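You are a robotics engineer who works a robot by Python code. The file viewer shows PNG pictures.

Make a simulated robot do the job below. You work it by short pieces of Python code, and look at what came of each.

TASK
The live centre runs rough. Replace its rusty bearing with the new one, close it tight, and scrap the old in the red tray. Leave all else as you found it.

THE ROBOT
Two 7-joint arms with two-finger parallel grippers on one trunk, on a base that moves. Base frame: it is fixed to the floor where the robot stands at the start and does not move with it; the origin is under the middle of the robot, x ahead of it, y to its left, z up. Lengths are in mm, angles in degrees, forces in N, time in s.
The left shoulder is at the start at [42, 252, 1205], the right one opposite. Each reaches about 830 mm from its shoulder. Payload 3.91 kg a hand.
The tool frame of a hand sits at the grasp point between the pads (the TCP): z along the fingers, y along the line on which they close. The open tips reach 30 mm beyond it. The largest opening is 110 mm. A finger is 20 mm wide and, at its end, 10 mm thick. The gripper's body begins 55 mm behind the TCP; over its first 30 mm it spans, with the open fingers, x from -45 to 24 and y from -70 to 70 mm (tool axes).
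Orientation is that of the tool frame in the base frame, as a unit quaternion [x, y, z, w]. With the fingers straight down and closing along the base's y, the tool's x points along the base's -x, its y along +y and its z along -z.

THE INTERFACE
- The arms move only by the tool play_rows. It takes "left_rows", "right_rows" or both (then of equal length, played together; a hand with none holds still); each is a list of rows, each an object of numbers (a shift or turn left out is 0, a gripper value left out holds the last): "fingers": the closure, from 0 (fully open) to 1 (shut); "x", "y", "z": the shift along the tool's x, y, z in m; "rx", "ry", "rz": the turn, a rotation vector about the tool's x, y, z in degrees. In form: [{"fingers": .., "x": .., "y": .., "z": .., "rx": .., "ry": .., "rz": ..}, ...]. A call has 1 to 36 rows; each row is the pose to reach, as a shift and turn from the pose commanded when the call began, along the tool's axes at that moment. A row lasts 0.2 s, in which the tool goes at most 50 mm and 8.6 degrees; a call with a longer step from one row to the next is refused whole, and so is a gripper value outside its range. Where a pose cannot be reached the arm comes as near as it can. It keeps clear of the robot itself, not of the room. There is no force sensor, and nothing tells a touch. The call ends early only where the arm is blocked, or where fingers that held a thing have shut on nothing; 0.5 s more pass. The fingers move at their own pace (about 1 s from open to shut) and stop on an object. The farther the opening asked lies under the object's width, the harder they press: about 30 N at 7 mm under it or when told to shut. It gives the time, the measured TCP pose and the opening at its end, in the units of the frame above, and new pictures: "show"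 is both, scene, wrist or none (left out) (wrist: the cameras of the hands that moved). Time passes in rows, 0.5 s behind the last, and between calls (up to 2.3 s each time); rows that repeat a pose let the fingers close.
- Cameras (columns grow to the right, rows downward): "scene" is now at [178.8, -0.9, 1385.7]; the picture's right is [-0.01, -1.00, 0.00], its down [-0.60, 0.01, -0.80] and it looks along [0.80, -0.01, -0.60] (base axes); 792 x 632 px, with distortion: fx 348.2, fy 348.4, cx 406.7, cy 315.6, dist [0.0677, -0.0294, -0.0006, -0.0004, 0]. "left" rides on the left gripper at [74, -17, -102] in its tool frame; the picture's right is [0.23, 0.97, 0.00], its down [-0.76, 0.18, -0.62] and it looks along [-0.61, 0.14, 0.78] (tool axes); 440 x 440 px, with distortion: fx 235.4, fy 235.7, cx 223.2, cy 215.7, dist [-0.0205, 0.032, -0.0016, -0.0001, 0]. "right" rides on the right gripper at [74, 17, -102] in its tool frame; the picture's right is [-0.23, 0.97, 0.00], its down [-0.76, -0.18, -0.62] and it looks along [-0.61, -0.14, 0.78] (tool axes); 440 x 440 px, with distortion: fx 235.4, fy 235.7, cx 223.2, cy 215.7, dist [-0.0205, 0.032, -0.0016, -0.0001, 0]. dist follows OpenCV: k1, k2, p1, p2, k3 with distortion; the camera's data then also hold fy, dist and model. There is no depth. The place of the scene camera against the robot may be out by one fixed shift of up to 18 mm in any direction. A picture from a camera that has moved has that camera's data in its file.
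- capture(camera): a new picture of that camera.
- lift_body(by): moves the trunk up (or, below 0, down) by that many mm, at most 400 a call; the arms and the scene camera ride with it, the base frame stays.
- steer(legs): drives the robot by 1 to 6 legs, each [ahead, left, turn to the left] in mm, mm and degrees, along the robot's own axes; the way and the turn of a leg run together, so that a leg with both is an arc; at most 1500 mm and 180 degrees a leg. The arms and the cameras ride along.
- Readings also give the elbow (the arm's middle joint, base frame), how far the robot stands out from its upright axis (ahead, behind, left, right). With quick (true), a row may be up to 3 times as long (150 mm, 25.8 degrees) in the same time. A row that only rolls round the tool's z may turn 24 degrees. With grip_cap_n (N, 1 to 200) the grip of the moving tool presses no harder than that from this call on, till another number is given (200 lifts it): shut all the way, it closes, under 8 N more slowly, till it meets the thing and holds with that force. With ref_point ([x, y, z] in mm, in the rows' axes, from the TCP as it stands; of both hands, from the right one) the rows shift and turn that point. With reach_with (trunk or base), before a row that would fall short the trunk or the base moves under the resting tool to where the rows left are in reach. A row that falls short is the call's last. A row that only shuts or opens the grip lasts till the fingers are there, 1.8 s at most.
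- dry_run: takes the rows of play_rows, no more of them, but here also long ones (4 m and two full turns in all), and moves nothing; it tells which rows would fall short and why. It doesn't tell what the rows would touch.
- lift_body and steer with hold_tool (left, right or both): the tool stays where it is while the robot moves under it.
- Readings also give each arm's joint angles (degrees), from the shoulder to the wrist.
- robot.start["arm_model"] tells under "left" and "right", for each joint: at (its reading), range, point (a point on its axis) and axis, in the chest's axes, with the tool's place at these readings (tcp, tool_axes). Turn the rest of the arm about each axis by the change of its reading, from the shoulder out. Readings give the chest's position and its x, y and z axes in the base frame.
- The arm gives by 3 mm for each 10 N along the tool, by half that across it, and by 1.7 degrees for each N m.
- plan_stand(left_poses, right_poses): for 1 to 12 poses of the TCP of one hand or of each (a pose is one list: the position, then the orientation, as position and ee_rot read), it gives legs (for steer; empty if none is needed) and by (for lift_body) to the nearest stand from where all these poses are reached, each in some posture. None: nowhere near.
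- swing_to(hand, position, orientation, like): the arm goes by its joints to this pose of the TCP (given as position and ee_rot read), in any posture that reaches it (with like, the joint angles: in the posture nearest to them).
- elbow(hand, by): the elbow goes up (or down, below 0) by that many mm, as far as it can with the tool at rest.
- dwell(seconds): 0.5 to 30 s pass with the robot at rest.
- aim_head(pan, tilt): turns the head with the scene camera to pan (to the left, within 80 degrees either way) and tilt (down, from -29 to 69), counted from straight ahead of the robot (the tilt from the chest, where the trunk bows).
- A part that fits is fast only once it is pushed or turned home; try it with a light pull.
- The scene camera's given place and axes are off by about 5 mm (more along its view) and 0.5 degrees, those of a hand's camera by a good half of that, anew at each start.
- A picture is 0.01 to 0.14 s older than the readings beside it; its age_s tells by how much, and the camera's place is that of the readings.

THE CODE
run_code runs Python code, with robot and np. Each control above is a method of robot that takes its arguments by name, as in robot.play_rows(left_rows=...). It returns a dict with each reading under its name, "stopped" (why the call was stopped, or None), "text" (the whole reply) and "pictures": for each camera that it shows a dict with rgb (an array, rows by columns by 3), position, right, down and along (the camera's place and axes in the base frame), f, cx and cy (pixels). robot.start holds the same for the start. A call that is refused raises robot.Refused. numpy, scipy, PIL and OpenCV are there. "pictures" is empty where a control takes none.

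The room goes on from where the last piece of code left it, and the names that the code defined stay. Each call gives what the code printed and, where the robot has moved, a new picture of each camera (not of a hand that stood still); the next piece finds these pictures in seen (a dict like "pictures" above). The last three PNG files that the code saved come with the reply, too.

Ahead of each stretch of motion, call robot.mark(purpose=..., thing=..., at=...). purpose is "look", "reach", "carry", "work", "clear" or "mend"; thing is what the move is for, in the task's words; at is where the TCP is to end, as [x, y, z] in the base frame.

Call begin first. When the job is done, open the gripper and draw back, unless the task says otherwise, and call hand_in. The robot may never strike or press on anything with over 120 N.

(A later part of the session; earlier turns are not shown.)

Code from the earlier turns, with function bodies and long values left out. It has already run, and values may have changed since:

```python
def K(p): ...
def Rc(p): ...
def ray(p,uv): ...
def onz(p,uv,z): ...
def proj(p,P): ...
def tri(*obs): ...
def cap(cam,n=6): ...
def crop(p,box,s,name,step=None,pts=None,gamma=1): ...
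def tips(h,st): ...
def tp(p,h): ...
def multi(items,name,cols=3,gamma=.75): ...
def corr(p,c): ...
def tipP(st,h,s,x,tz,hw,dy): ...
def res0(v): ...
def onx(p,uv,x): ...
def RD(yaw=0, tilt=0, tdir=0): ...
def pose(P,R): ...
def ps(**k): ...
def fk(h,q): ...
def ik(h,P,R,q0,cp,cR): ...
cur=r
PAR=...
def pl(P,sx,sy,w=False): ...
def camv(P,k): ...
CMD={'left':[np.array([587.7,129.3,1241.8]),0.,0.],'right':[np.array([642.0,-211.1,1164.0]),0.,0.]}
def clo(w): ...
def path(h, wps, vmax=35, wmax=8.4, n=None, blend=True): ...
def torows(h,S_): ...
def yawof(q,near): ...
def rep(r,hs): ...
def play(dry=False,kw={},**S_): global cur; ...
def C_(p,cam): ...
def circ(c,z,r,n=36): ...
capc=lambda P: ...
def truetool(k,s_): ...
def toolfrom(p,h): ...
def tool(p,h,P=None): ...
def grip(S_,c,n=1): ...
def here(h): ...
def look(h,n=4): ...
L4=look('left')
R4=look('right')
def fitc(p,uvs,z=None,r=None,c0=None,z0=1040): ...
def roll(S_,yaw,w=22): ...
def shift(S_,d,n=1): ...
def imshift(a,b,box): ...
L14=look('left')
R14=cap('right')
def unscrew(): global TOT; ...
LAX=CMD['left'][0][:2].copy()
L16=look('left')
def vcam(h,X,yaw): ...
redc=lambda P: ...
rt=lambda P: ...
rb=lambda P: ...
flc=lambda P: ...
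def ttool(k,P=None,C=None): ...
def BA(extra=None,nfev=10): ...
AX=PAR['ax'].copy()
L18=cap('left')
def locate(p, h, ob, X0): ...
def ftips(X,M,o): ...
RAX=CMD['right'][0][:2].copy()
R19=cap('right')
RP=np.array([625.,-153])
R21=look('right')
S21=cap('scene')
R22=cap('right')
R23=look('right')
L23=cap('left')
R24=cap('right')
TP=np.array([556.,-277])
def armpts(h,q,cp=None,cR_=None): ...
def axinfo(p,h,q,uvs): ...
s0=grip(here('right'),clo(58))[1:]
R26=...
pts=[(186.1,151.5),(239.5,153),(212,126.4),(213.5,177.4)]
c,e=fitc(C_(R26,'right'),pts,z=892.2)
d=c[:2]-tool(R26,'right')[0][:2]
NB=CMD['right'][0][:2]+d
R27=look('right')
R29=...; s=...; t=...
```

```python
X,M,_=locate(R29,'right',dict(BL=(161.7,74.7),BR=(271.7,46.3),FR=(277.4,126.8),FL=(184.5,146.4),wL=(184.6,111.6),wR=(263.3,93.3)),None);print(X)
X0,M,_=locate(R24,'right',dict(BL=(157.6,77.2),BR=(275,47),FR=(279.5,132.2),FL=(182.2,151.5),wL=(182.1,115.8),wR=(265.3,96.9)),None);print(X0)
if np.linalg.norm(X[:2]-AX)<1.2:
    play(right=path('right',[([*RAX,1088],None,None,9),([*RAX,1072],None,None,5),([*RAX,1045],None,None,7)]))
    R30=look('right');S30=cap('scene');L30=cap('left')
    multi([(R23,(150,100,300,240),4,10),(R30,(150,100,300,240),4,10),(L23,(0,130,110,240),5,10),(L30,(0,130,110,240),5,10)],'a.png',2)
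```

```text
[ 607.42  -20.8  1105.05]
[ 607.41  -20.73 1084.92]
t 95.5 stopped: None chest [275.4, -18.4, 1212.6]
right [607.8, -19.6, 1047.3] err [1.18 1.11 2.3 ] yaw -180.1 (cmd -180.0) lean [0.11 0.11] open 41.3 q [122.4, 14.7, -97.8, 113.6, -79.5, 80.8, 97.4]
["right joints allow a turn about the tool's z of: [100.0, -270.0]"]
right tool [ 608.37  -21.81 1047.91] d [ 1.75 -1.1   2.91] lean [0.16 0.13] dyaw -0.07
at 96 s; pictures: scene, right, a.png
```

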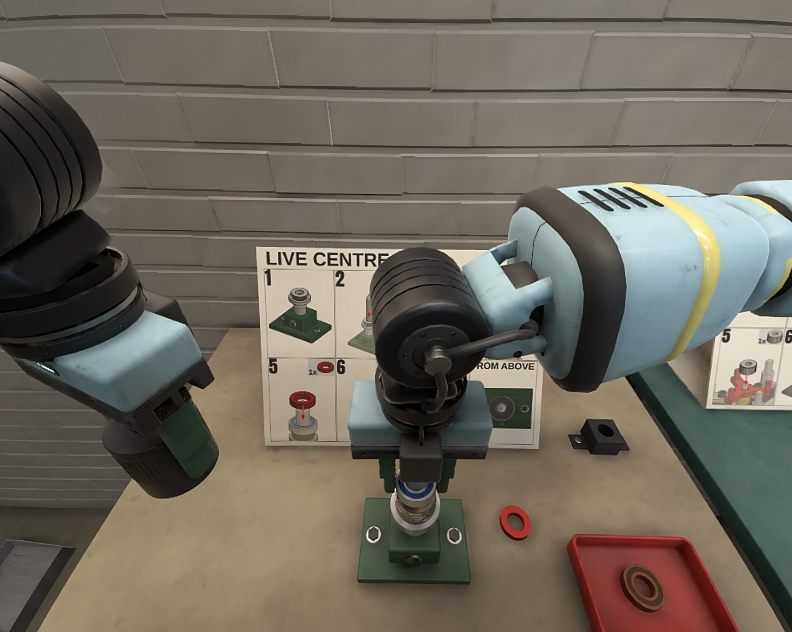

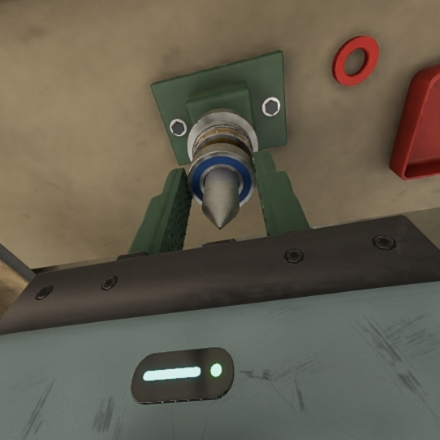

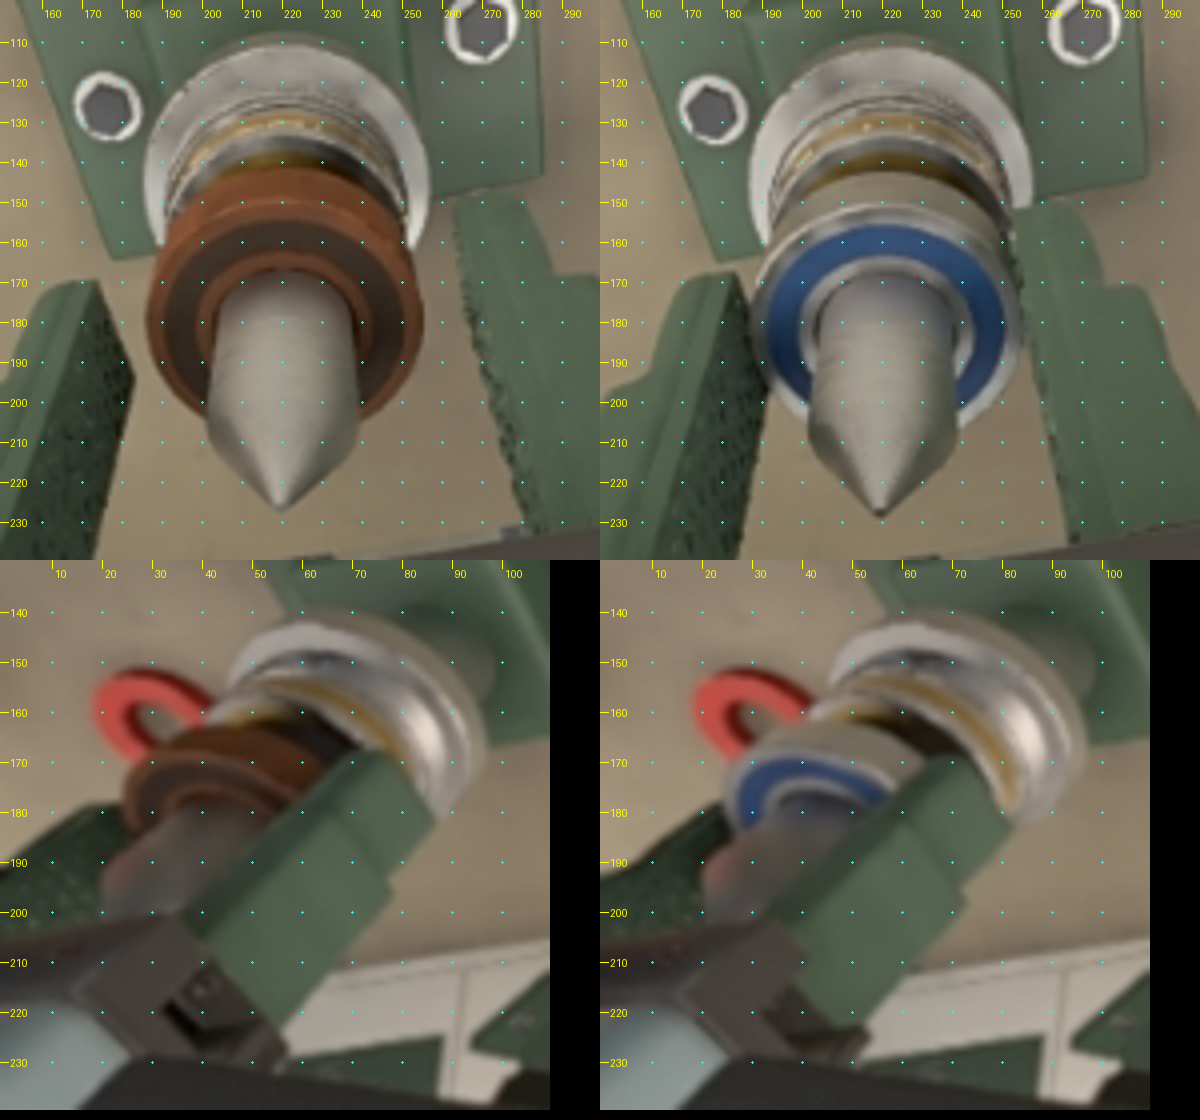

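```python
robot.mark(purpose='reach',thing='red ring',at=[625,-153,912])
s0=grip(shift(here('right'),[0,0,1.7])[1:],clo(56))
s=path('right',[([*RAX,1102],None,None,24),([609,-42,1116],None,None,26),([617,-105,1112],None,None,33),([624,-147,1070],None,None,35),([*RP,1020],None,None,35),([*RP,935],None,None,32),([*RP,911.8],None,None,12)]);s[:,4]=clo(56)
play(right=np.vstack([s0,s]))
R31=look('right');S31=cap('scene');L31=cap('left');print(imshift(R22,R31,(195,140,247,210)))
multi([(R22,(150,110,300,230),4,10),(R31,(150,110,300,230),4,10),(S21,(375,445,455,545),6,10),(S31,(375,445,455,545),6,10)],'a.png',2)
```

```text
t 99.6 stopped: None chest [275.7, -18.3, 1212.4]
right [625.9, -153.3, 912.3] err [ 0.9 -0.3  0.5] yaw -179.7 (cmd -180.0) lean [-0.    0.11] open 56.2 q [107.3, 36.5, -108.3, 121.6, -101.3, 74.3, 86.7]
["right joints allow a turn about the tool's z of: [90.0, -260.0]"]
right tool [ 626.36 -154.24  911.97] d [ 1.36 -1.24  0.17] lean [0.11 0.12] dyaw 0.31
[ 0.14 -0.3 ]
at 100 s; pictures: scene, right, a.png
```

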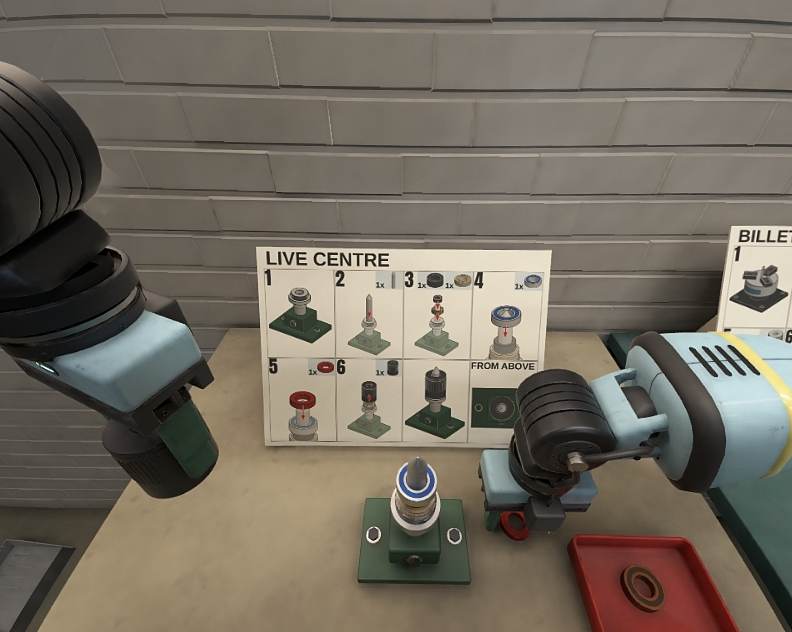

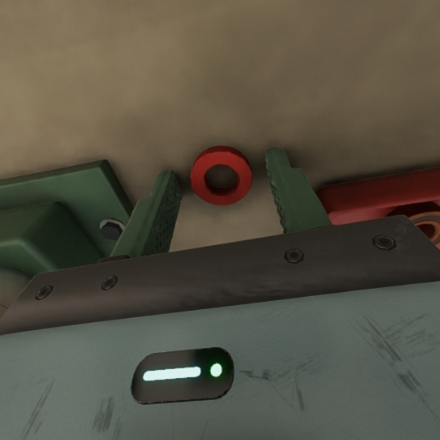

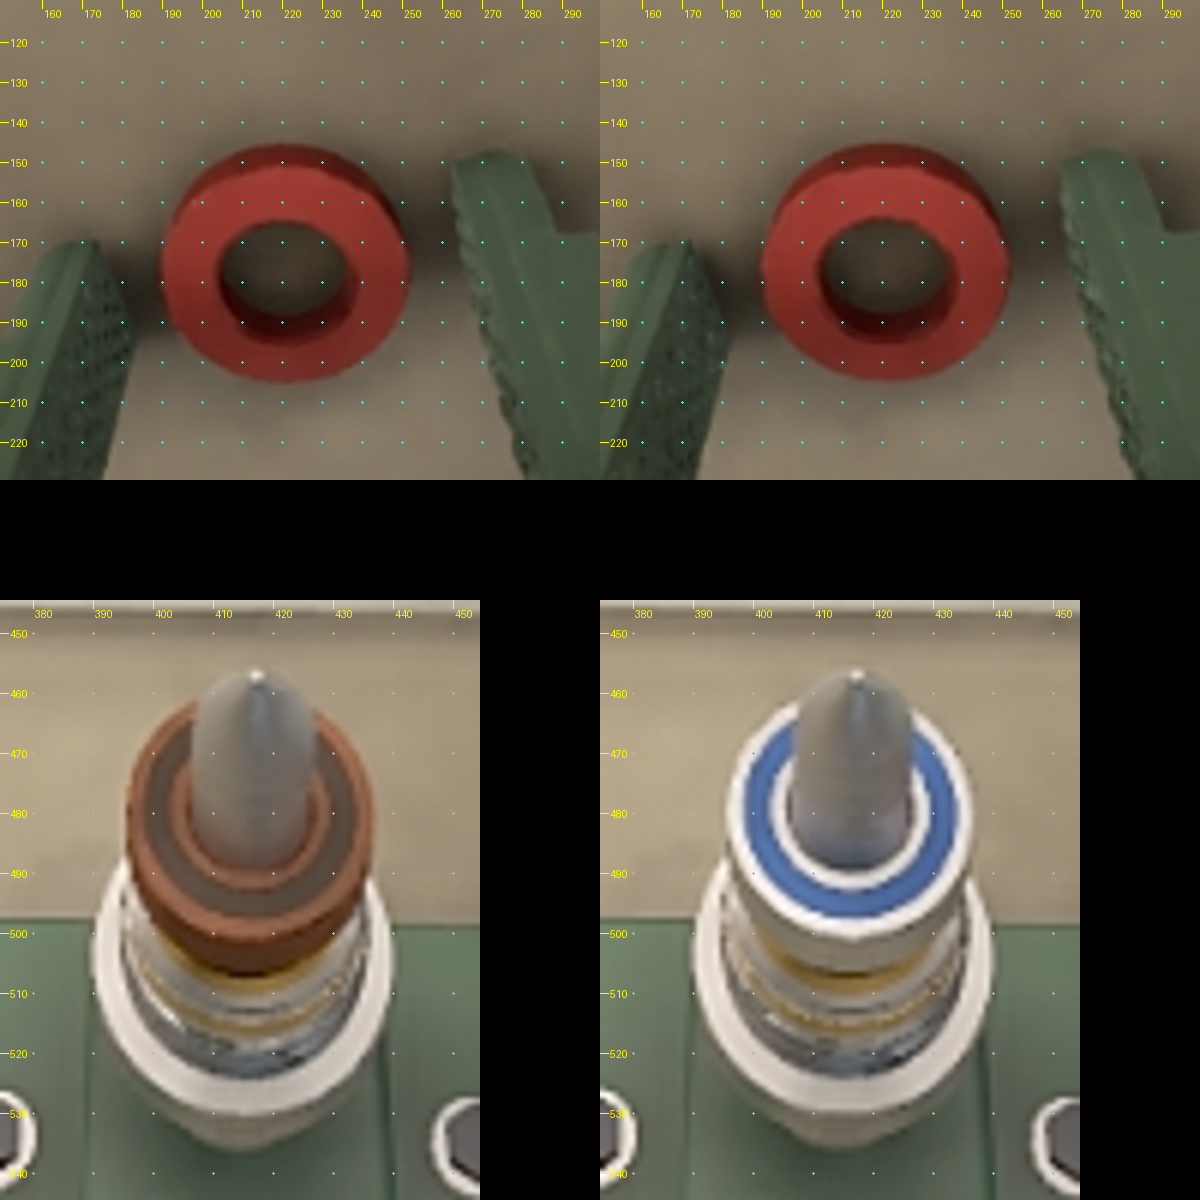

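```python
play(right=grip(here('right'),1)[1:],kw=dict(grip_cap_n=15))
R32=cap('right');sh=imshift(R21,R32,(198,140,244,210));print(sh)
if 35.5<cur['right_opening']<39 and np.abs(sh).max()<1.5:
    robot.mark(purpose='carry',thing='red ring: back onto the new bearing',at=[607,-21,1059])
    RAX2=RAX+[-.3,-.1]
    s=path('right',[([*RP,935],None,None,20),([*RP,1020],None,None,35),([623,-145,1075],None,None,35),([617,-105,1113],None,None,35),([609,-42,1118],None,None,32),([*RAX2,1112],None,None,20),([*RAX2,1088],None,None,9),([*RAX2,1072],None,None,5),([*RAX2,1058],None,None,6)])
    play(right=s)
    R33=look('right');L33=cap('left')
    multi([(R19,(150,100,300,240),4,10),(R33,(150,100,300,240),4,10),(L18,(0,130,110,240),5,10),(L33,(0,130,110,240),5,10)],'a.png',2)
```

```text
t 100.7 stopped: None chest [275.7, -18.3, 1212.4]
right [626.4, -153.1, 912.4] err [ 1.4 -0.1  0.6] yaw -179.7 (cmd -180.0) lean [-0.    0.11] open 37.5 q [107.3, 36.4, -108.2, 121.5, -101.2, 74.3, 86.6]
["right joints allow a turn about the tool's z of: [90.0, -260.0]"]
[0.24 0.33]
t 104.9 stopped: None chest [276.3, -19.3, 1210.1]
right [606.0, -21.2, 1059.2] err [-0.32 -0.39  1.2 ] yaw -179.7 (cmd -180.0) lean [0. 0.] open 37.4 q [124.0, 14.8, -96.5, 113.7, -77.7, 81.9, 97.0]
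["right joints allow a turn about the tool's z of: [100.0, -270.0]"]
right tool [ 607.76  -22.35 1058.24] d [ 1.44 -1.54  0.24] lean [ 0.1 -0. ] dyaw 0.31
at 105 s; pictures: scene, right, a.png
```

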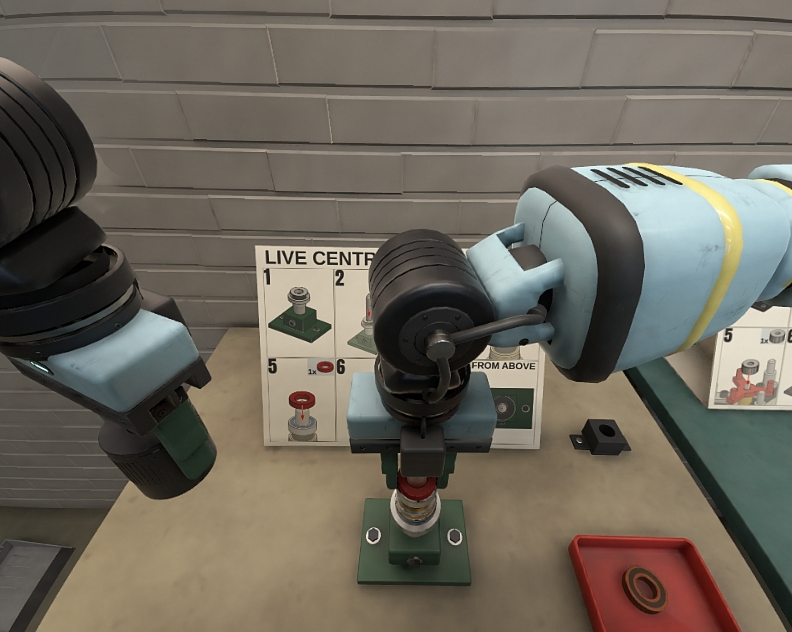

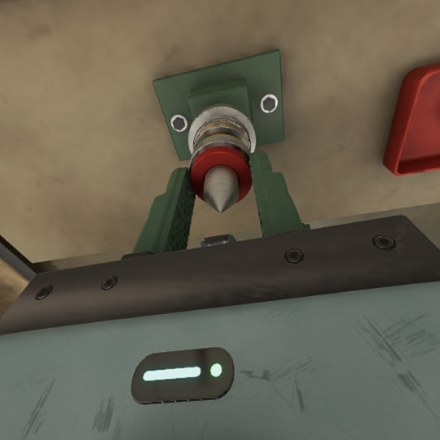

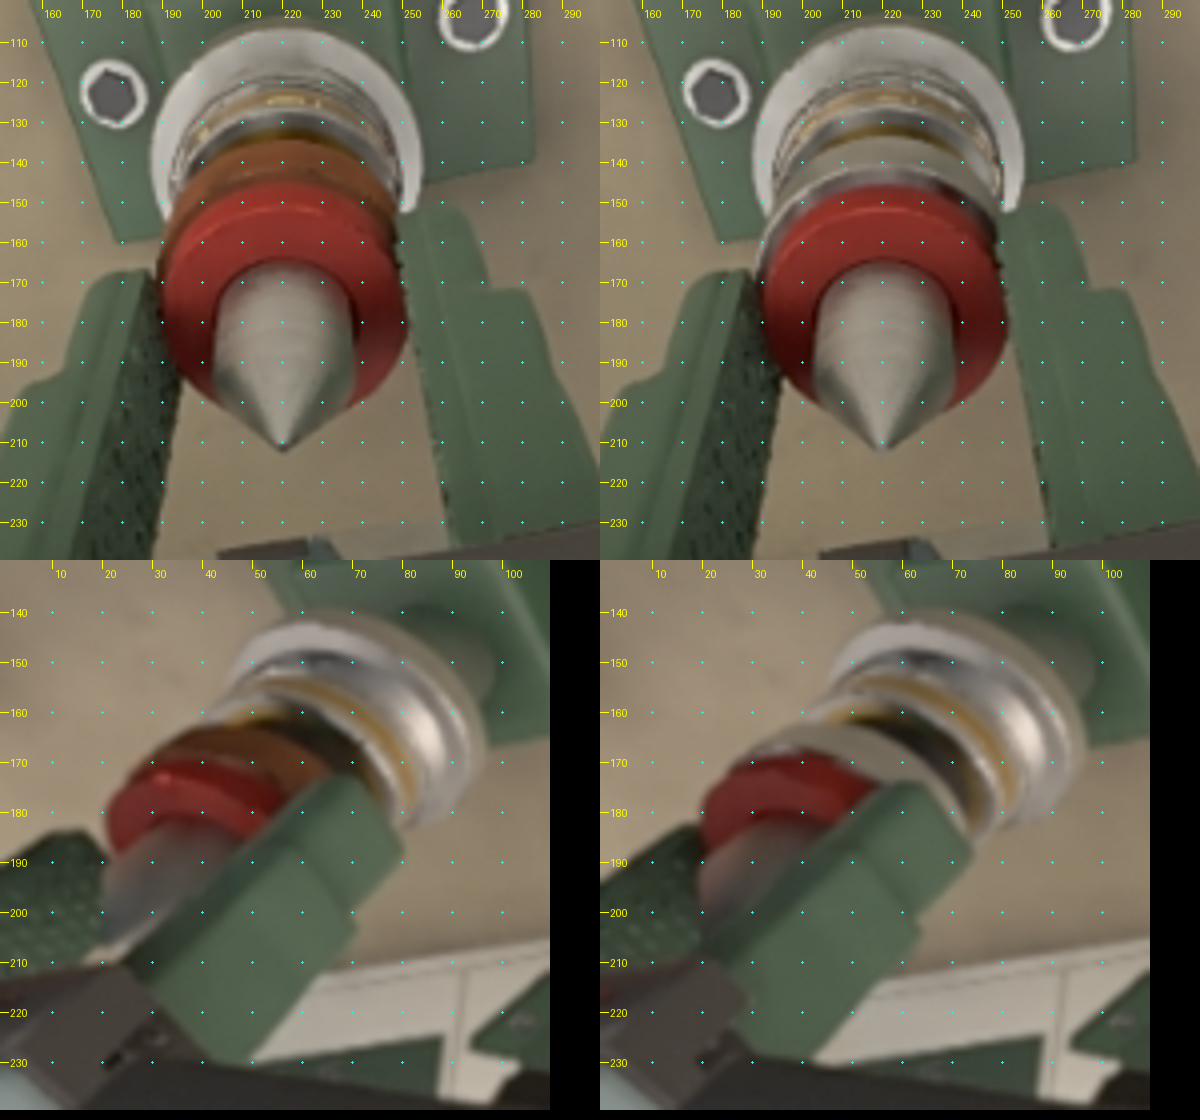

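```python
robot.mark(purpose='carry',thing='cap: back over the stack',at=[606,-21,1128])
s0=grip(shift(here('right'),[0,0,1])[1:],clo(58))
s=path('right',[([*RAX2,1102],None,None,24),([607,-42,1118],None,None,26),([609.5,-260.8,1130],None,None,30)]);s[:,4]=np.linspace(clo(58),clo(70),len(s));Rp=np.vstack([s0,s])
Lp=path('left',[([*LAX,1140],62,None),([*LAX,1128],62,None,10)])
k=6;Lp=np.vstack([here('left')]*k+[Lp]);Rp=np.vstack([Rp]+[Rp[-1:]]*(len(Lp)-len(Rp)))
print(len(Lp),np.min(Lp[:,1]-Rp[:,1]))
play(left=Lp,right=Rp,kw=dict(grip_cap_n=200))
L34=look('left');R34=cap('right');S34=cap('scene')
print('cap in hand',imshift(L16,L34,(170,150,272,245)))
multi([(L16,(150,15,290,265),4,10),(L34,(150,15,290,265),4,10),(S34,(360,420,470,575),5,10)],'a.png',3)
```

```text
19 195.81286555376943
t 109.3 stopped: None chest [276.4, -20.8, 1211.2]
left [606.6, -20.9, 1128.1] err [0.12 0.35 0.1 ] yaw 62.0 (cmd 62.0) lean [-0.16  0.04] open 53.9 q [126.3, 14.6, -87.6, 109.8, 108.4, -90.7, 157.7]
right [610.7, -260.2, 1129.9] err [ 1.2  0.6 -0.1] yaw -179.7 (cmd -180.0) lean [0.11 0.  ] open 70.0 q [130.1, 58.3, -91.5, 128.2, -71.0, 96.1, 70.5]
["left joints allow a turn about the tool's z of: [330.0, -40.0]", "right joints allow a turn about the tool's z of: [100.0, -240.0]"]
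left tool [ 606.22  -20.13 1127.8 ] d [-0.26  1.12 -0.2 ] lean [-0.23  0.18] dyaw 0.08
cap in hand [-0.02  0.05]
at 109 s; pictures: scene, right, left, a.png
```

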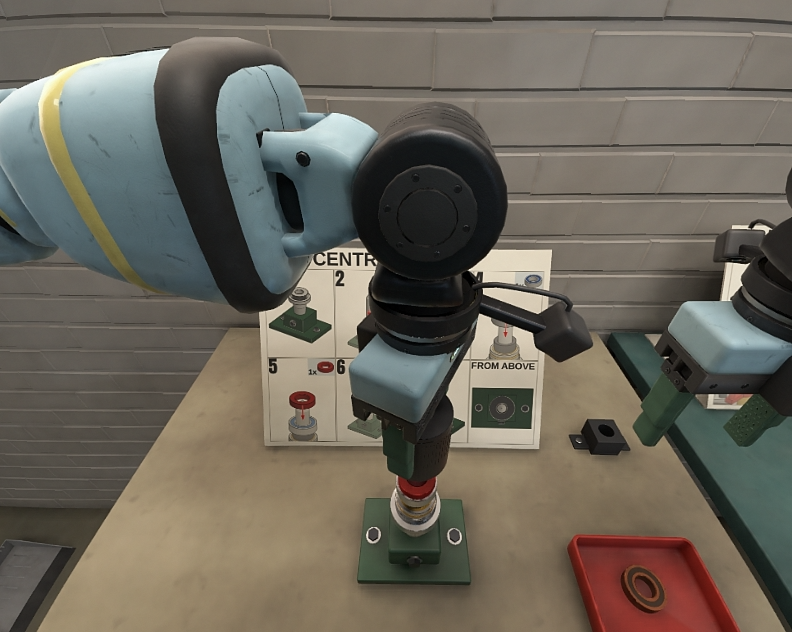

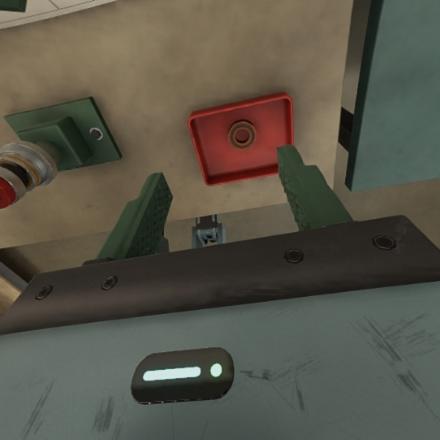

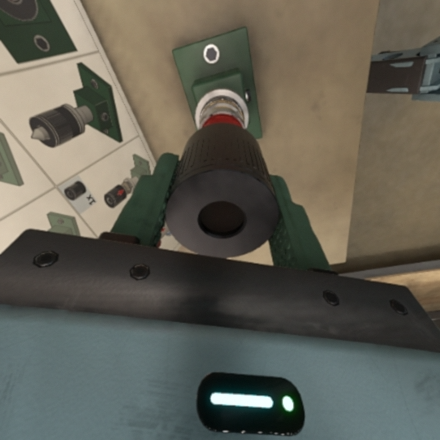

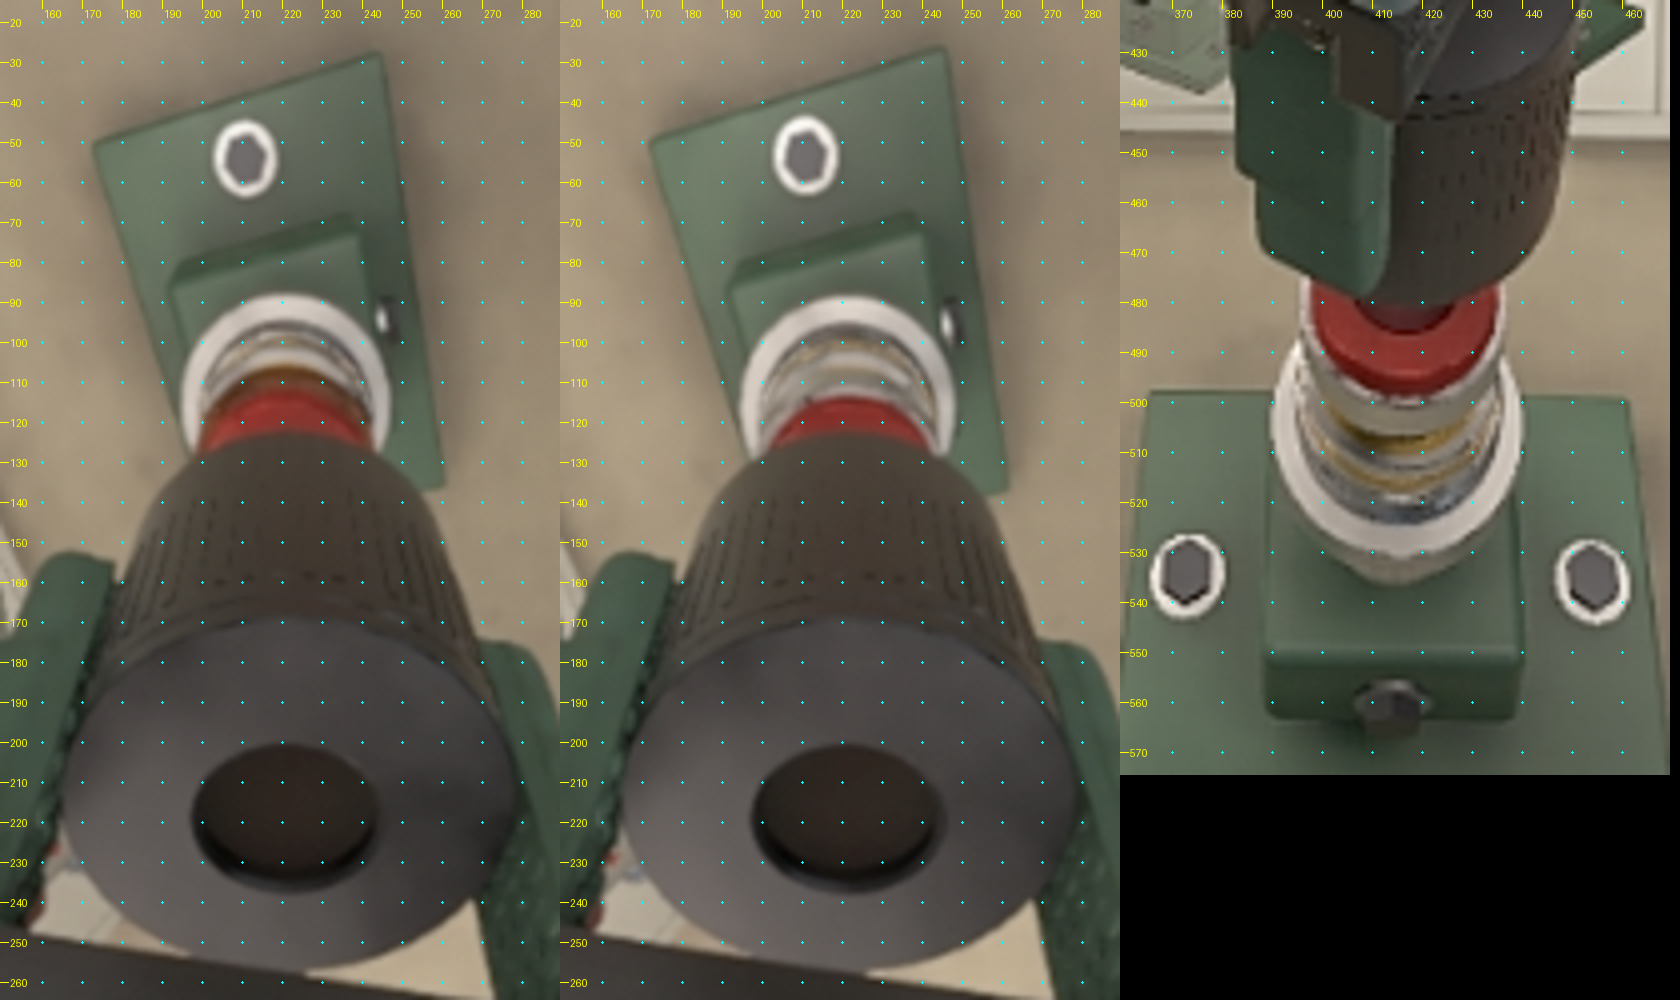

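```python
robot.mark(purpose='carry',thing='cap: down onto its thread',at=[606,-21,1036])
play(left=path('left',[([*LAX,1092],None,None,13),([*LAX,1072],None,None,6)]))
if abs(cur['left_position'][2]-1072)<3 and not cur['stopped']:
    play(left=path('left',[([*LAX,1046],None,None,7),([*LAX,1034],None,None,4)]))
L35=look('left');R35=cap('right')
multi([(L14,(130,90,310,270),3.5,10),(L35,(130,90,310,270),3.5,10),(R14,(0,130,90,220),7,10),(R35,(0,130,90,220),7,10)],'a.png',2)
```

```text
t 111.2 stopped: None chest [276.4, -20.7, 1211.2]
left [606.1, -20.8, 1072.7] err [-0.38  0.45  0.7 ] yaw 62.0 (cmd 62.0) lean [-0.31  0.08] open 53.9 q [121.3, 14.5, -92.0, 112.6, 101.8, -86.5, 159.4]
["left joints allow a turn about the tool's z of: [330.0, -10.0]"]
t 113.0 stopped: None chest [276.3, -20.4, 1211.5]
left [606.3, -20.0, 1035.9] err [-0.18  1.25  1.9 ] yaw 62.0 (cmd 62.0) lean [0.1  0.06] open 53.9 q [118.5, 14.2, -95.7, 113.4, 97.4, -83.4, 160.2]
["left joints allow a turn about the tool's z of: [330.0, -10.0]"]
left tool [ 606.67  -21.57 1036.95] d [ 0.19 -0.31  2.95] lean [0.01 0.23] dyaw -0.00
at 113 s; pictures: scene, left, a.png
```

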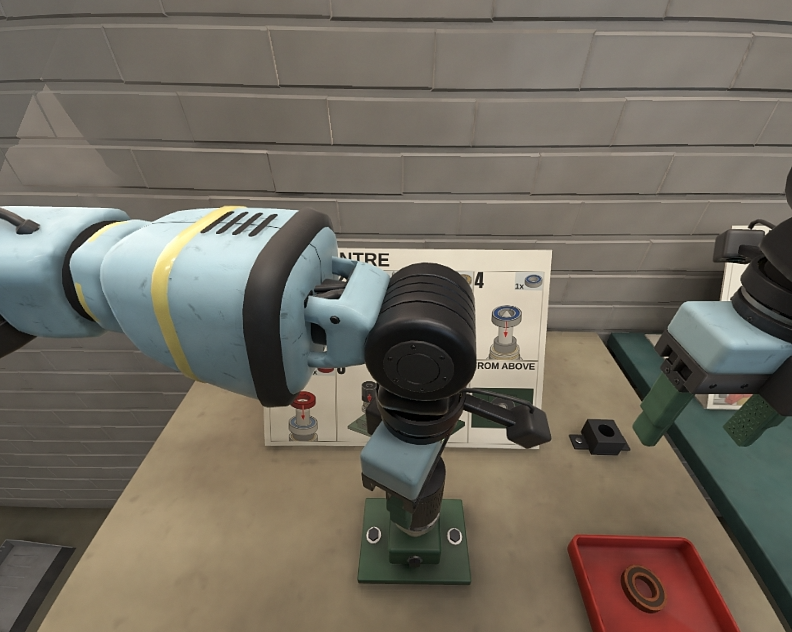

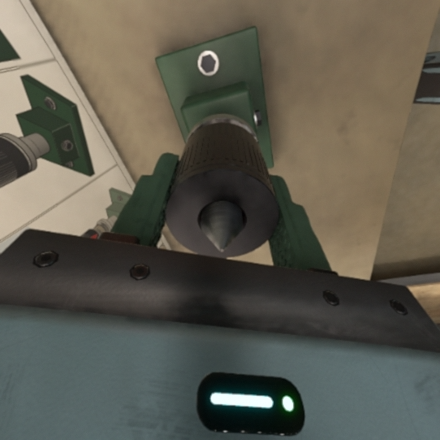

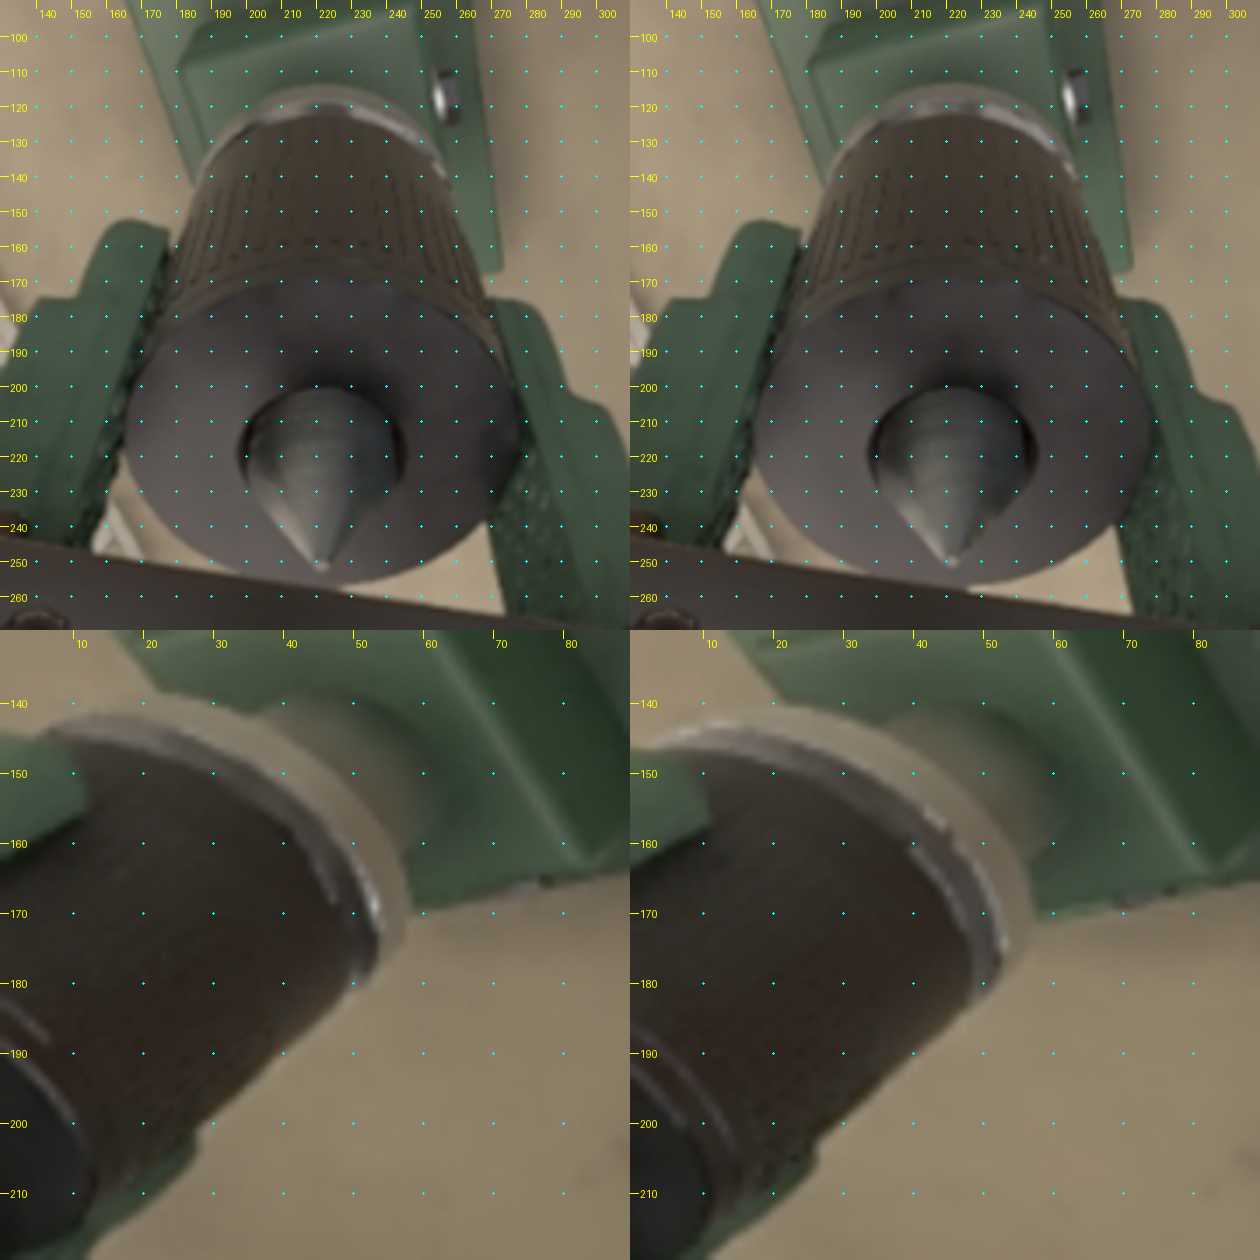

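```python
robot.mark(purpose='work',thing='cap: screw on tight',at=[606,-21,1030])
play(left=roll(shift(here('left'),[0,0,-1])[1:],-255,18))
DONE=317
L36=look('left');R36=cap('right')
multi([(L35,(130,90,310,270),3.5,10),(L36,(130,90,310,270),3.5,10),(R35,(0,130,90,220),7,10),(R36,(0,130,90,220),7,10)],'a.png',2)
```

```text
t 117.4 stopped: None chest [277.4, -18.6, 1210.2]
left [605.9, -20.2, 1034.2] err [-0.58  1.05  1.2 ] yaw -255.1 (cmd -255.0) lean [-0.09  0.07] open 53.9 q [110.8, 14.5, -88.2, 113.5, 92.7, -91.4, -156.1]
["left joints allow a turn about the tool's z of: [10.0, -330.0]"]
left tool [ 607.42  -19.86 1034.63] d [0.93 1.39 1.63] lean [-0.11  0.18] dyaw 0.02
at 117 s; pictures: scene, left, a.png
```

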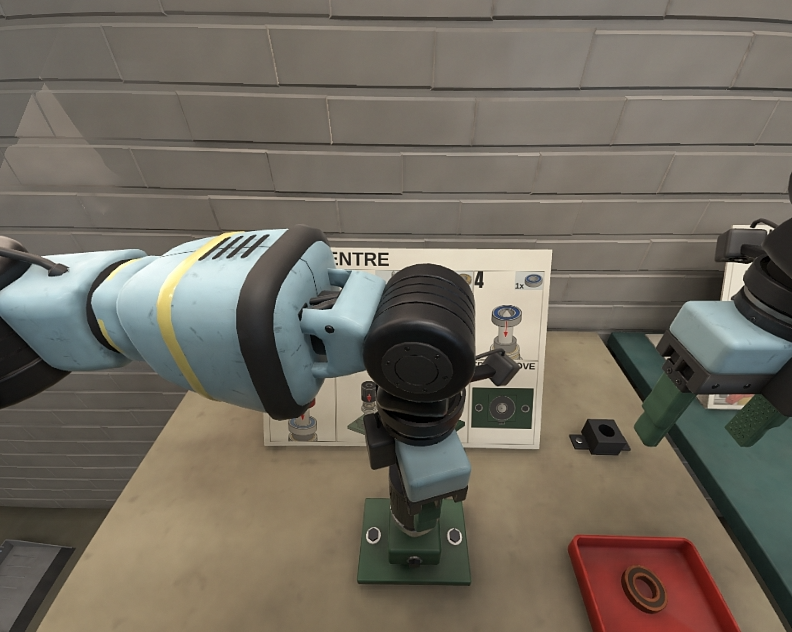

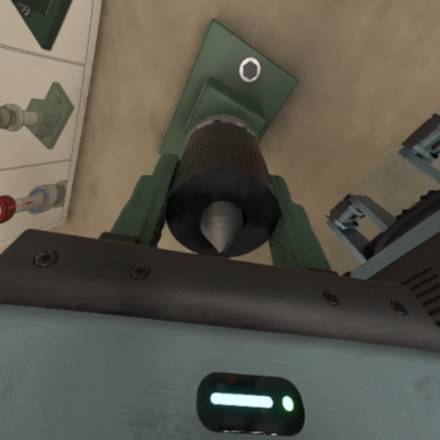

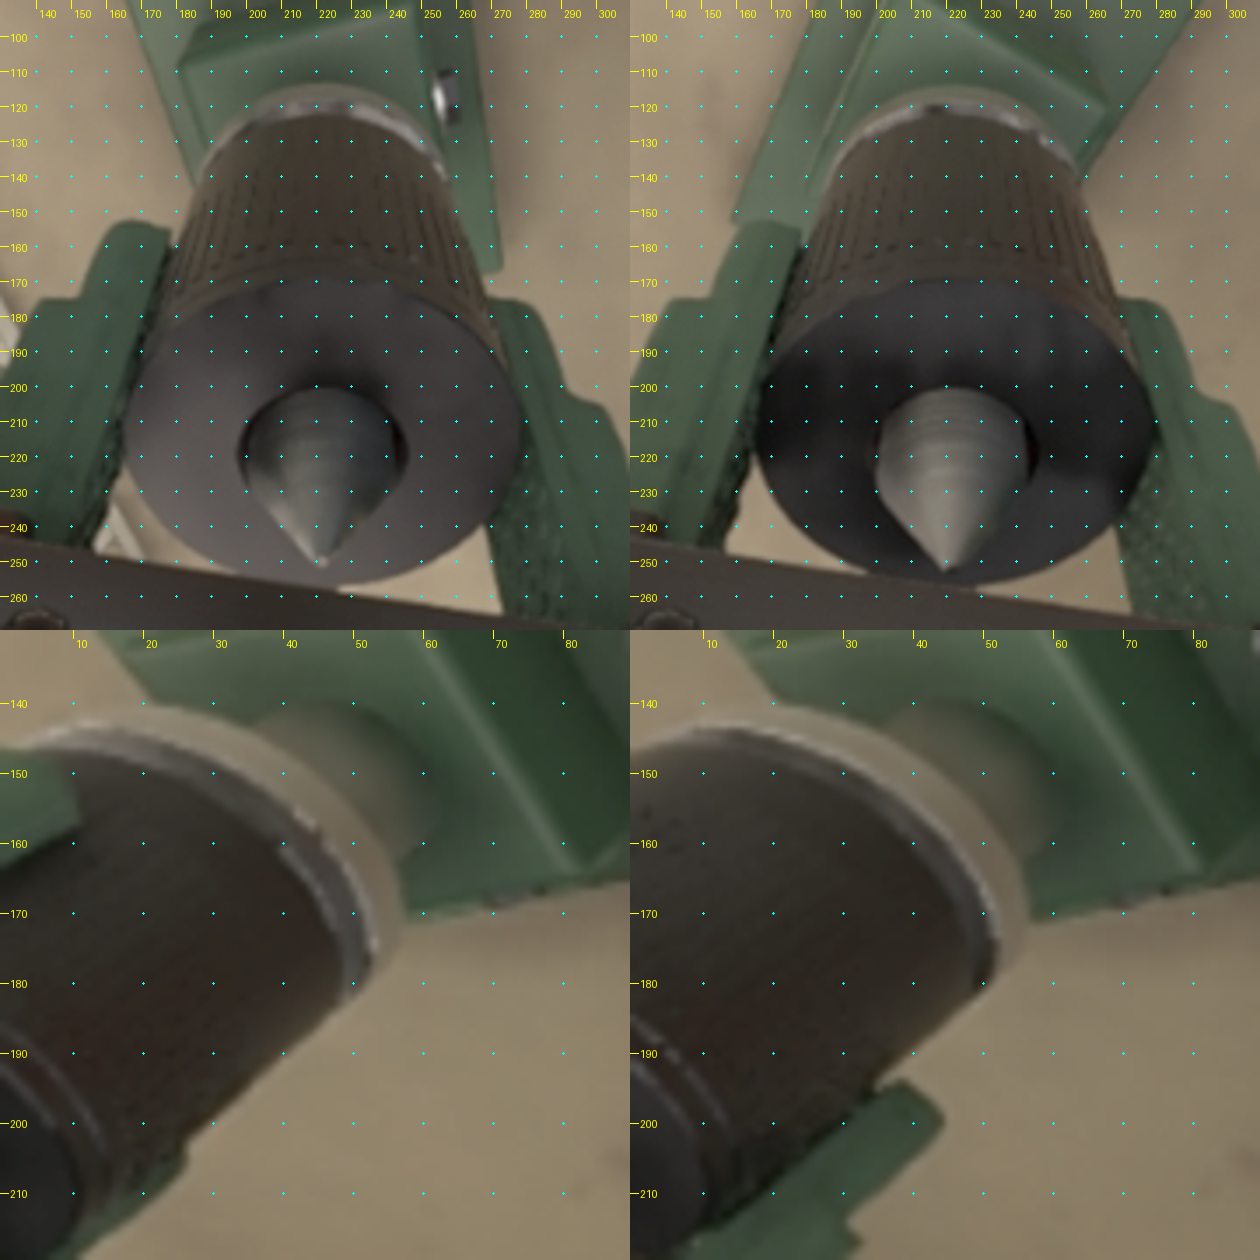

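```python
for i in range(3):
    z=1036-DONE/360*1.5
    s=shift(here('left'),[0,0,z-CMD['left'][0][2]])[1:]
    s=grip(roll(grip(s,clo(70)),62,23.5),1)
    s=roll(shift(s,[0,0,-1.5]),-255,21.5)
    play(left=s);DONE+=317
    if cur['stopped'] or abs(yawof(cur['left_ee_rot'],-255)+255)>1: break
print(DONE)
L37=look('left');R37=cap('right')
multi([(L4,(130,90,310,270),3.5,10),(L37,(130,90,310,270),3.5,10),(R4,(0,130,90,220),7,10),(R37,(0,130,90,220),7,10)],'a.png',2)
```

```text
t 125.5 stopped: None chest [275.6, -19.4, 1212.5]
left [606.0, -20.4, 1033.6] err [-0.48  0.85  0.42] yaw -255.0 (cmd -255.0) lean [-0.18  0.14] open 54.5 q [110.1, 14.4, -88.2, 113.3, 92.3, -91.6, -156.1]
["left joints allow a turn about the tool's z of: [10.0, -330.0]"]
t 133.6 stopped: None chest [275.6, -19.3, 1212.6]
left [606.7, -21.5, 1032.6] err [ 0.22 -0.25  0.74] yaw -254.9 (cmd -255.0) lean [ 0. -0.] open 54.5 q [110.4, 14.5, -88.9, 113.4, 92.3, -90.8, -155.9]
["left joints allow a turn about the tool's z of: [10.0, -330.0]"]
t 141.7 stopped: None chest [276.8, -19.4, 1209.8]
left [605.9, -19.8, 1030.6] err [-0.58  1.45  0.06] yaw -255.1 (cmd -255.0) lean [ 0. -0.] open 54.8 q [111.2, 14.6, -89.3, 113.7, 92.5, -90.1, -156.0]
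["left joints allow a turn about the tool's z of: [10.0, -330.0]"]
1268
left tool [ 606.34  -20.24 1031.35] d [-0.14  1.01  0.81] lean [-0.16 -0.09] dyaw 0.01
at 142 s; pictures: scene, left, a.png
```

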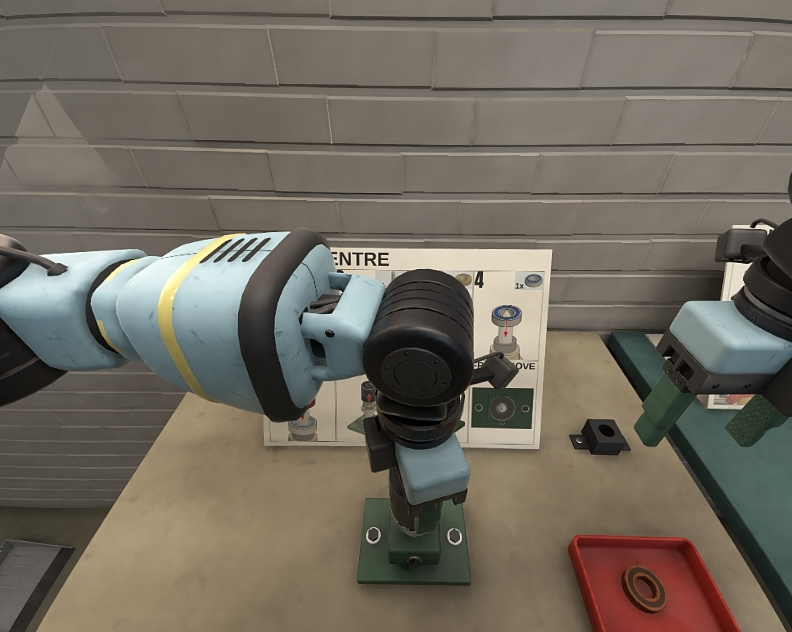

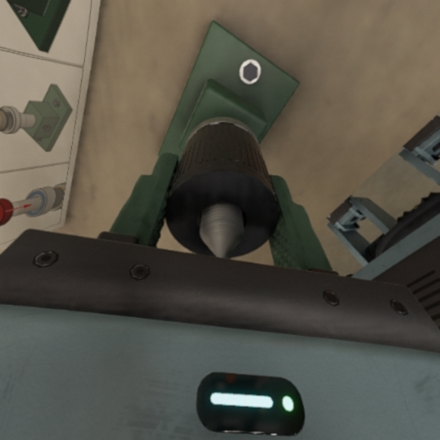

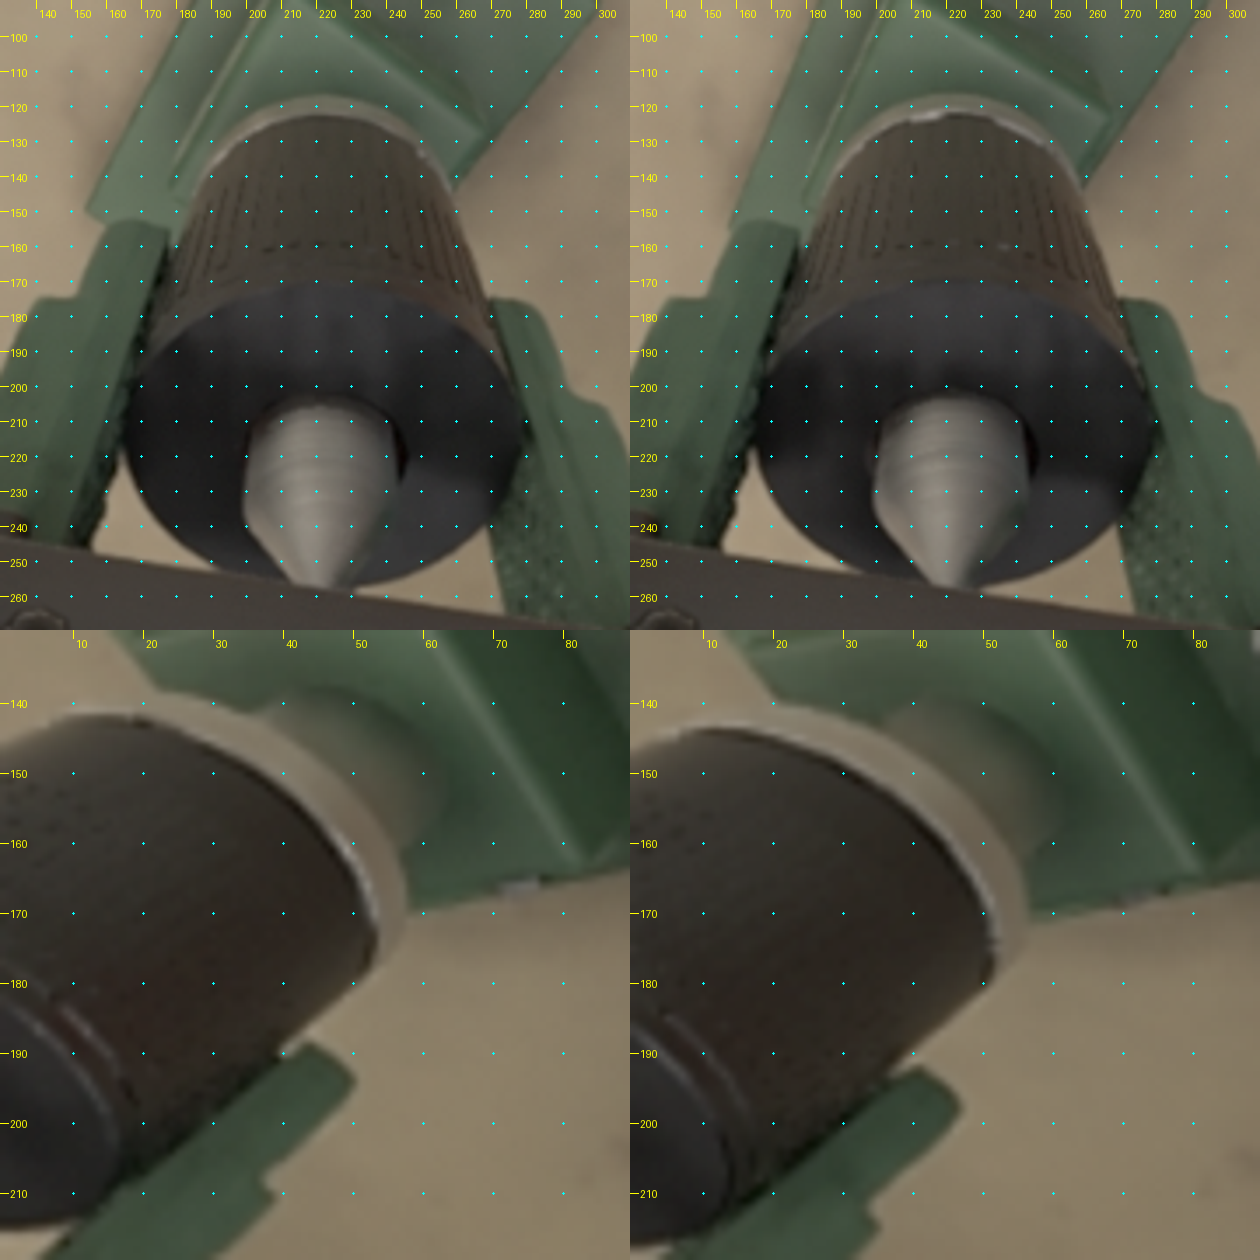

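```python
s=grip(roll(grip(here('left'),clo(70))[1:],62,23.5),1)
s=roll(shift(s,[0,0,-.8]),-83,18)
play(left=s);DONE+=145
lag=lambda: yawof(cur['left_ee_rot'],CMD['left'][1])-CMD['left'][1]
LL=[cap('left')]
for i in range(6):
    if cur['stopped'] or lag()>.8: break
    play(left=roll(here('left'),CMD['left'][1]-25,6.3)[1:]);DONE+=25;LL.append(cap('left'));print(DONE,'lag',lag())
R38=cap('right')
multi([(LL[0],(130,90,310,270),3.5,10),(LL[-1],(130,90,310,270),3.5,10),(R4,(0,130,90,220),7,10),(R38,(0,130,90,220),7,10)],'a.png',2)
```

```text
t 148.5 stopped: None chest [276.6, -19.7, 1210.1]
left [606.2, -22.0, 1030.4] err [-0.28 -0.75  0.66] yaw -83.0 (cmd -83.0) lean [ 0.01 -0.16] open 54.9 q [113.6, 14.5, -91.8, 113.5, 93.9, -87.4, 15.8]
["left joints allow a turn about the tool's z of: [180.0, -180.0]"]
t 149.7 stopped: None chest [276.9, -19.7, 1209.4]
left [606.0, -21.8, 1030.3] err [-0.48 -0.55  0.56] yaw -107.2 (cmd -108.0) lean [-0.02 -0.16] open 54.9 q [113.3, 14.5, -91.3, 113.6, 93.8, -87.9, -8.4]
["left joints allow a turn about the tool's z of: [160.0, -180.0]"]
1438 lag 0.7541690404848254
t 150.9 stopped: None chest [277.4, -20.1, 1212.9]
left [608.1, -20.8, 1030.0] err [1.62 0.45 0.26] yaw -131.7 (cmd -133.0) lean [-0.06 -0.15] open 54.8 q [112.5, 14.7, -91.2, 113.5, 93.4, -88.2, -33.0]
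["left joints allow a turn about the tool's z of: [130.0, -230.0]"]
1463 lag 1.262326637239596
at 151 s; pictures: scene, left, a.png
```

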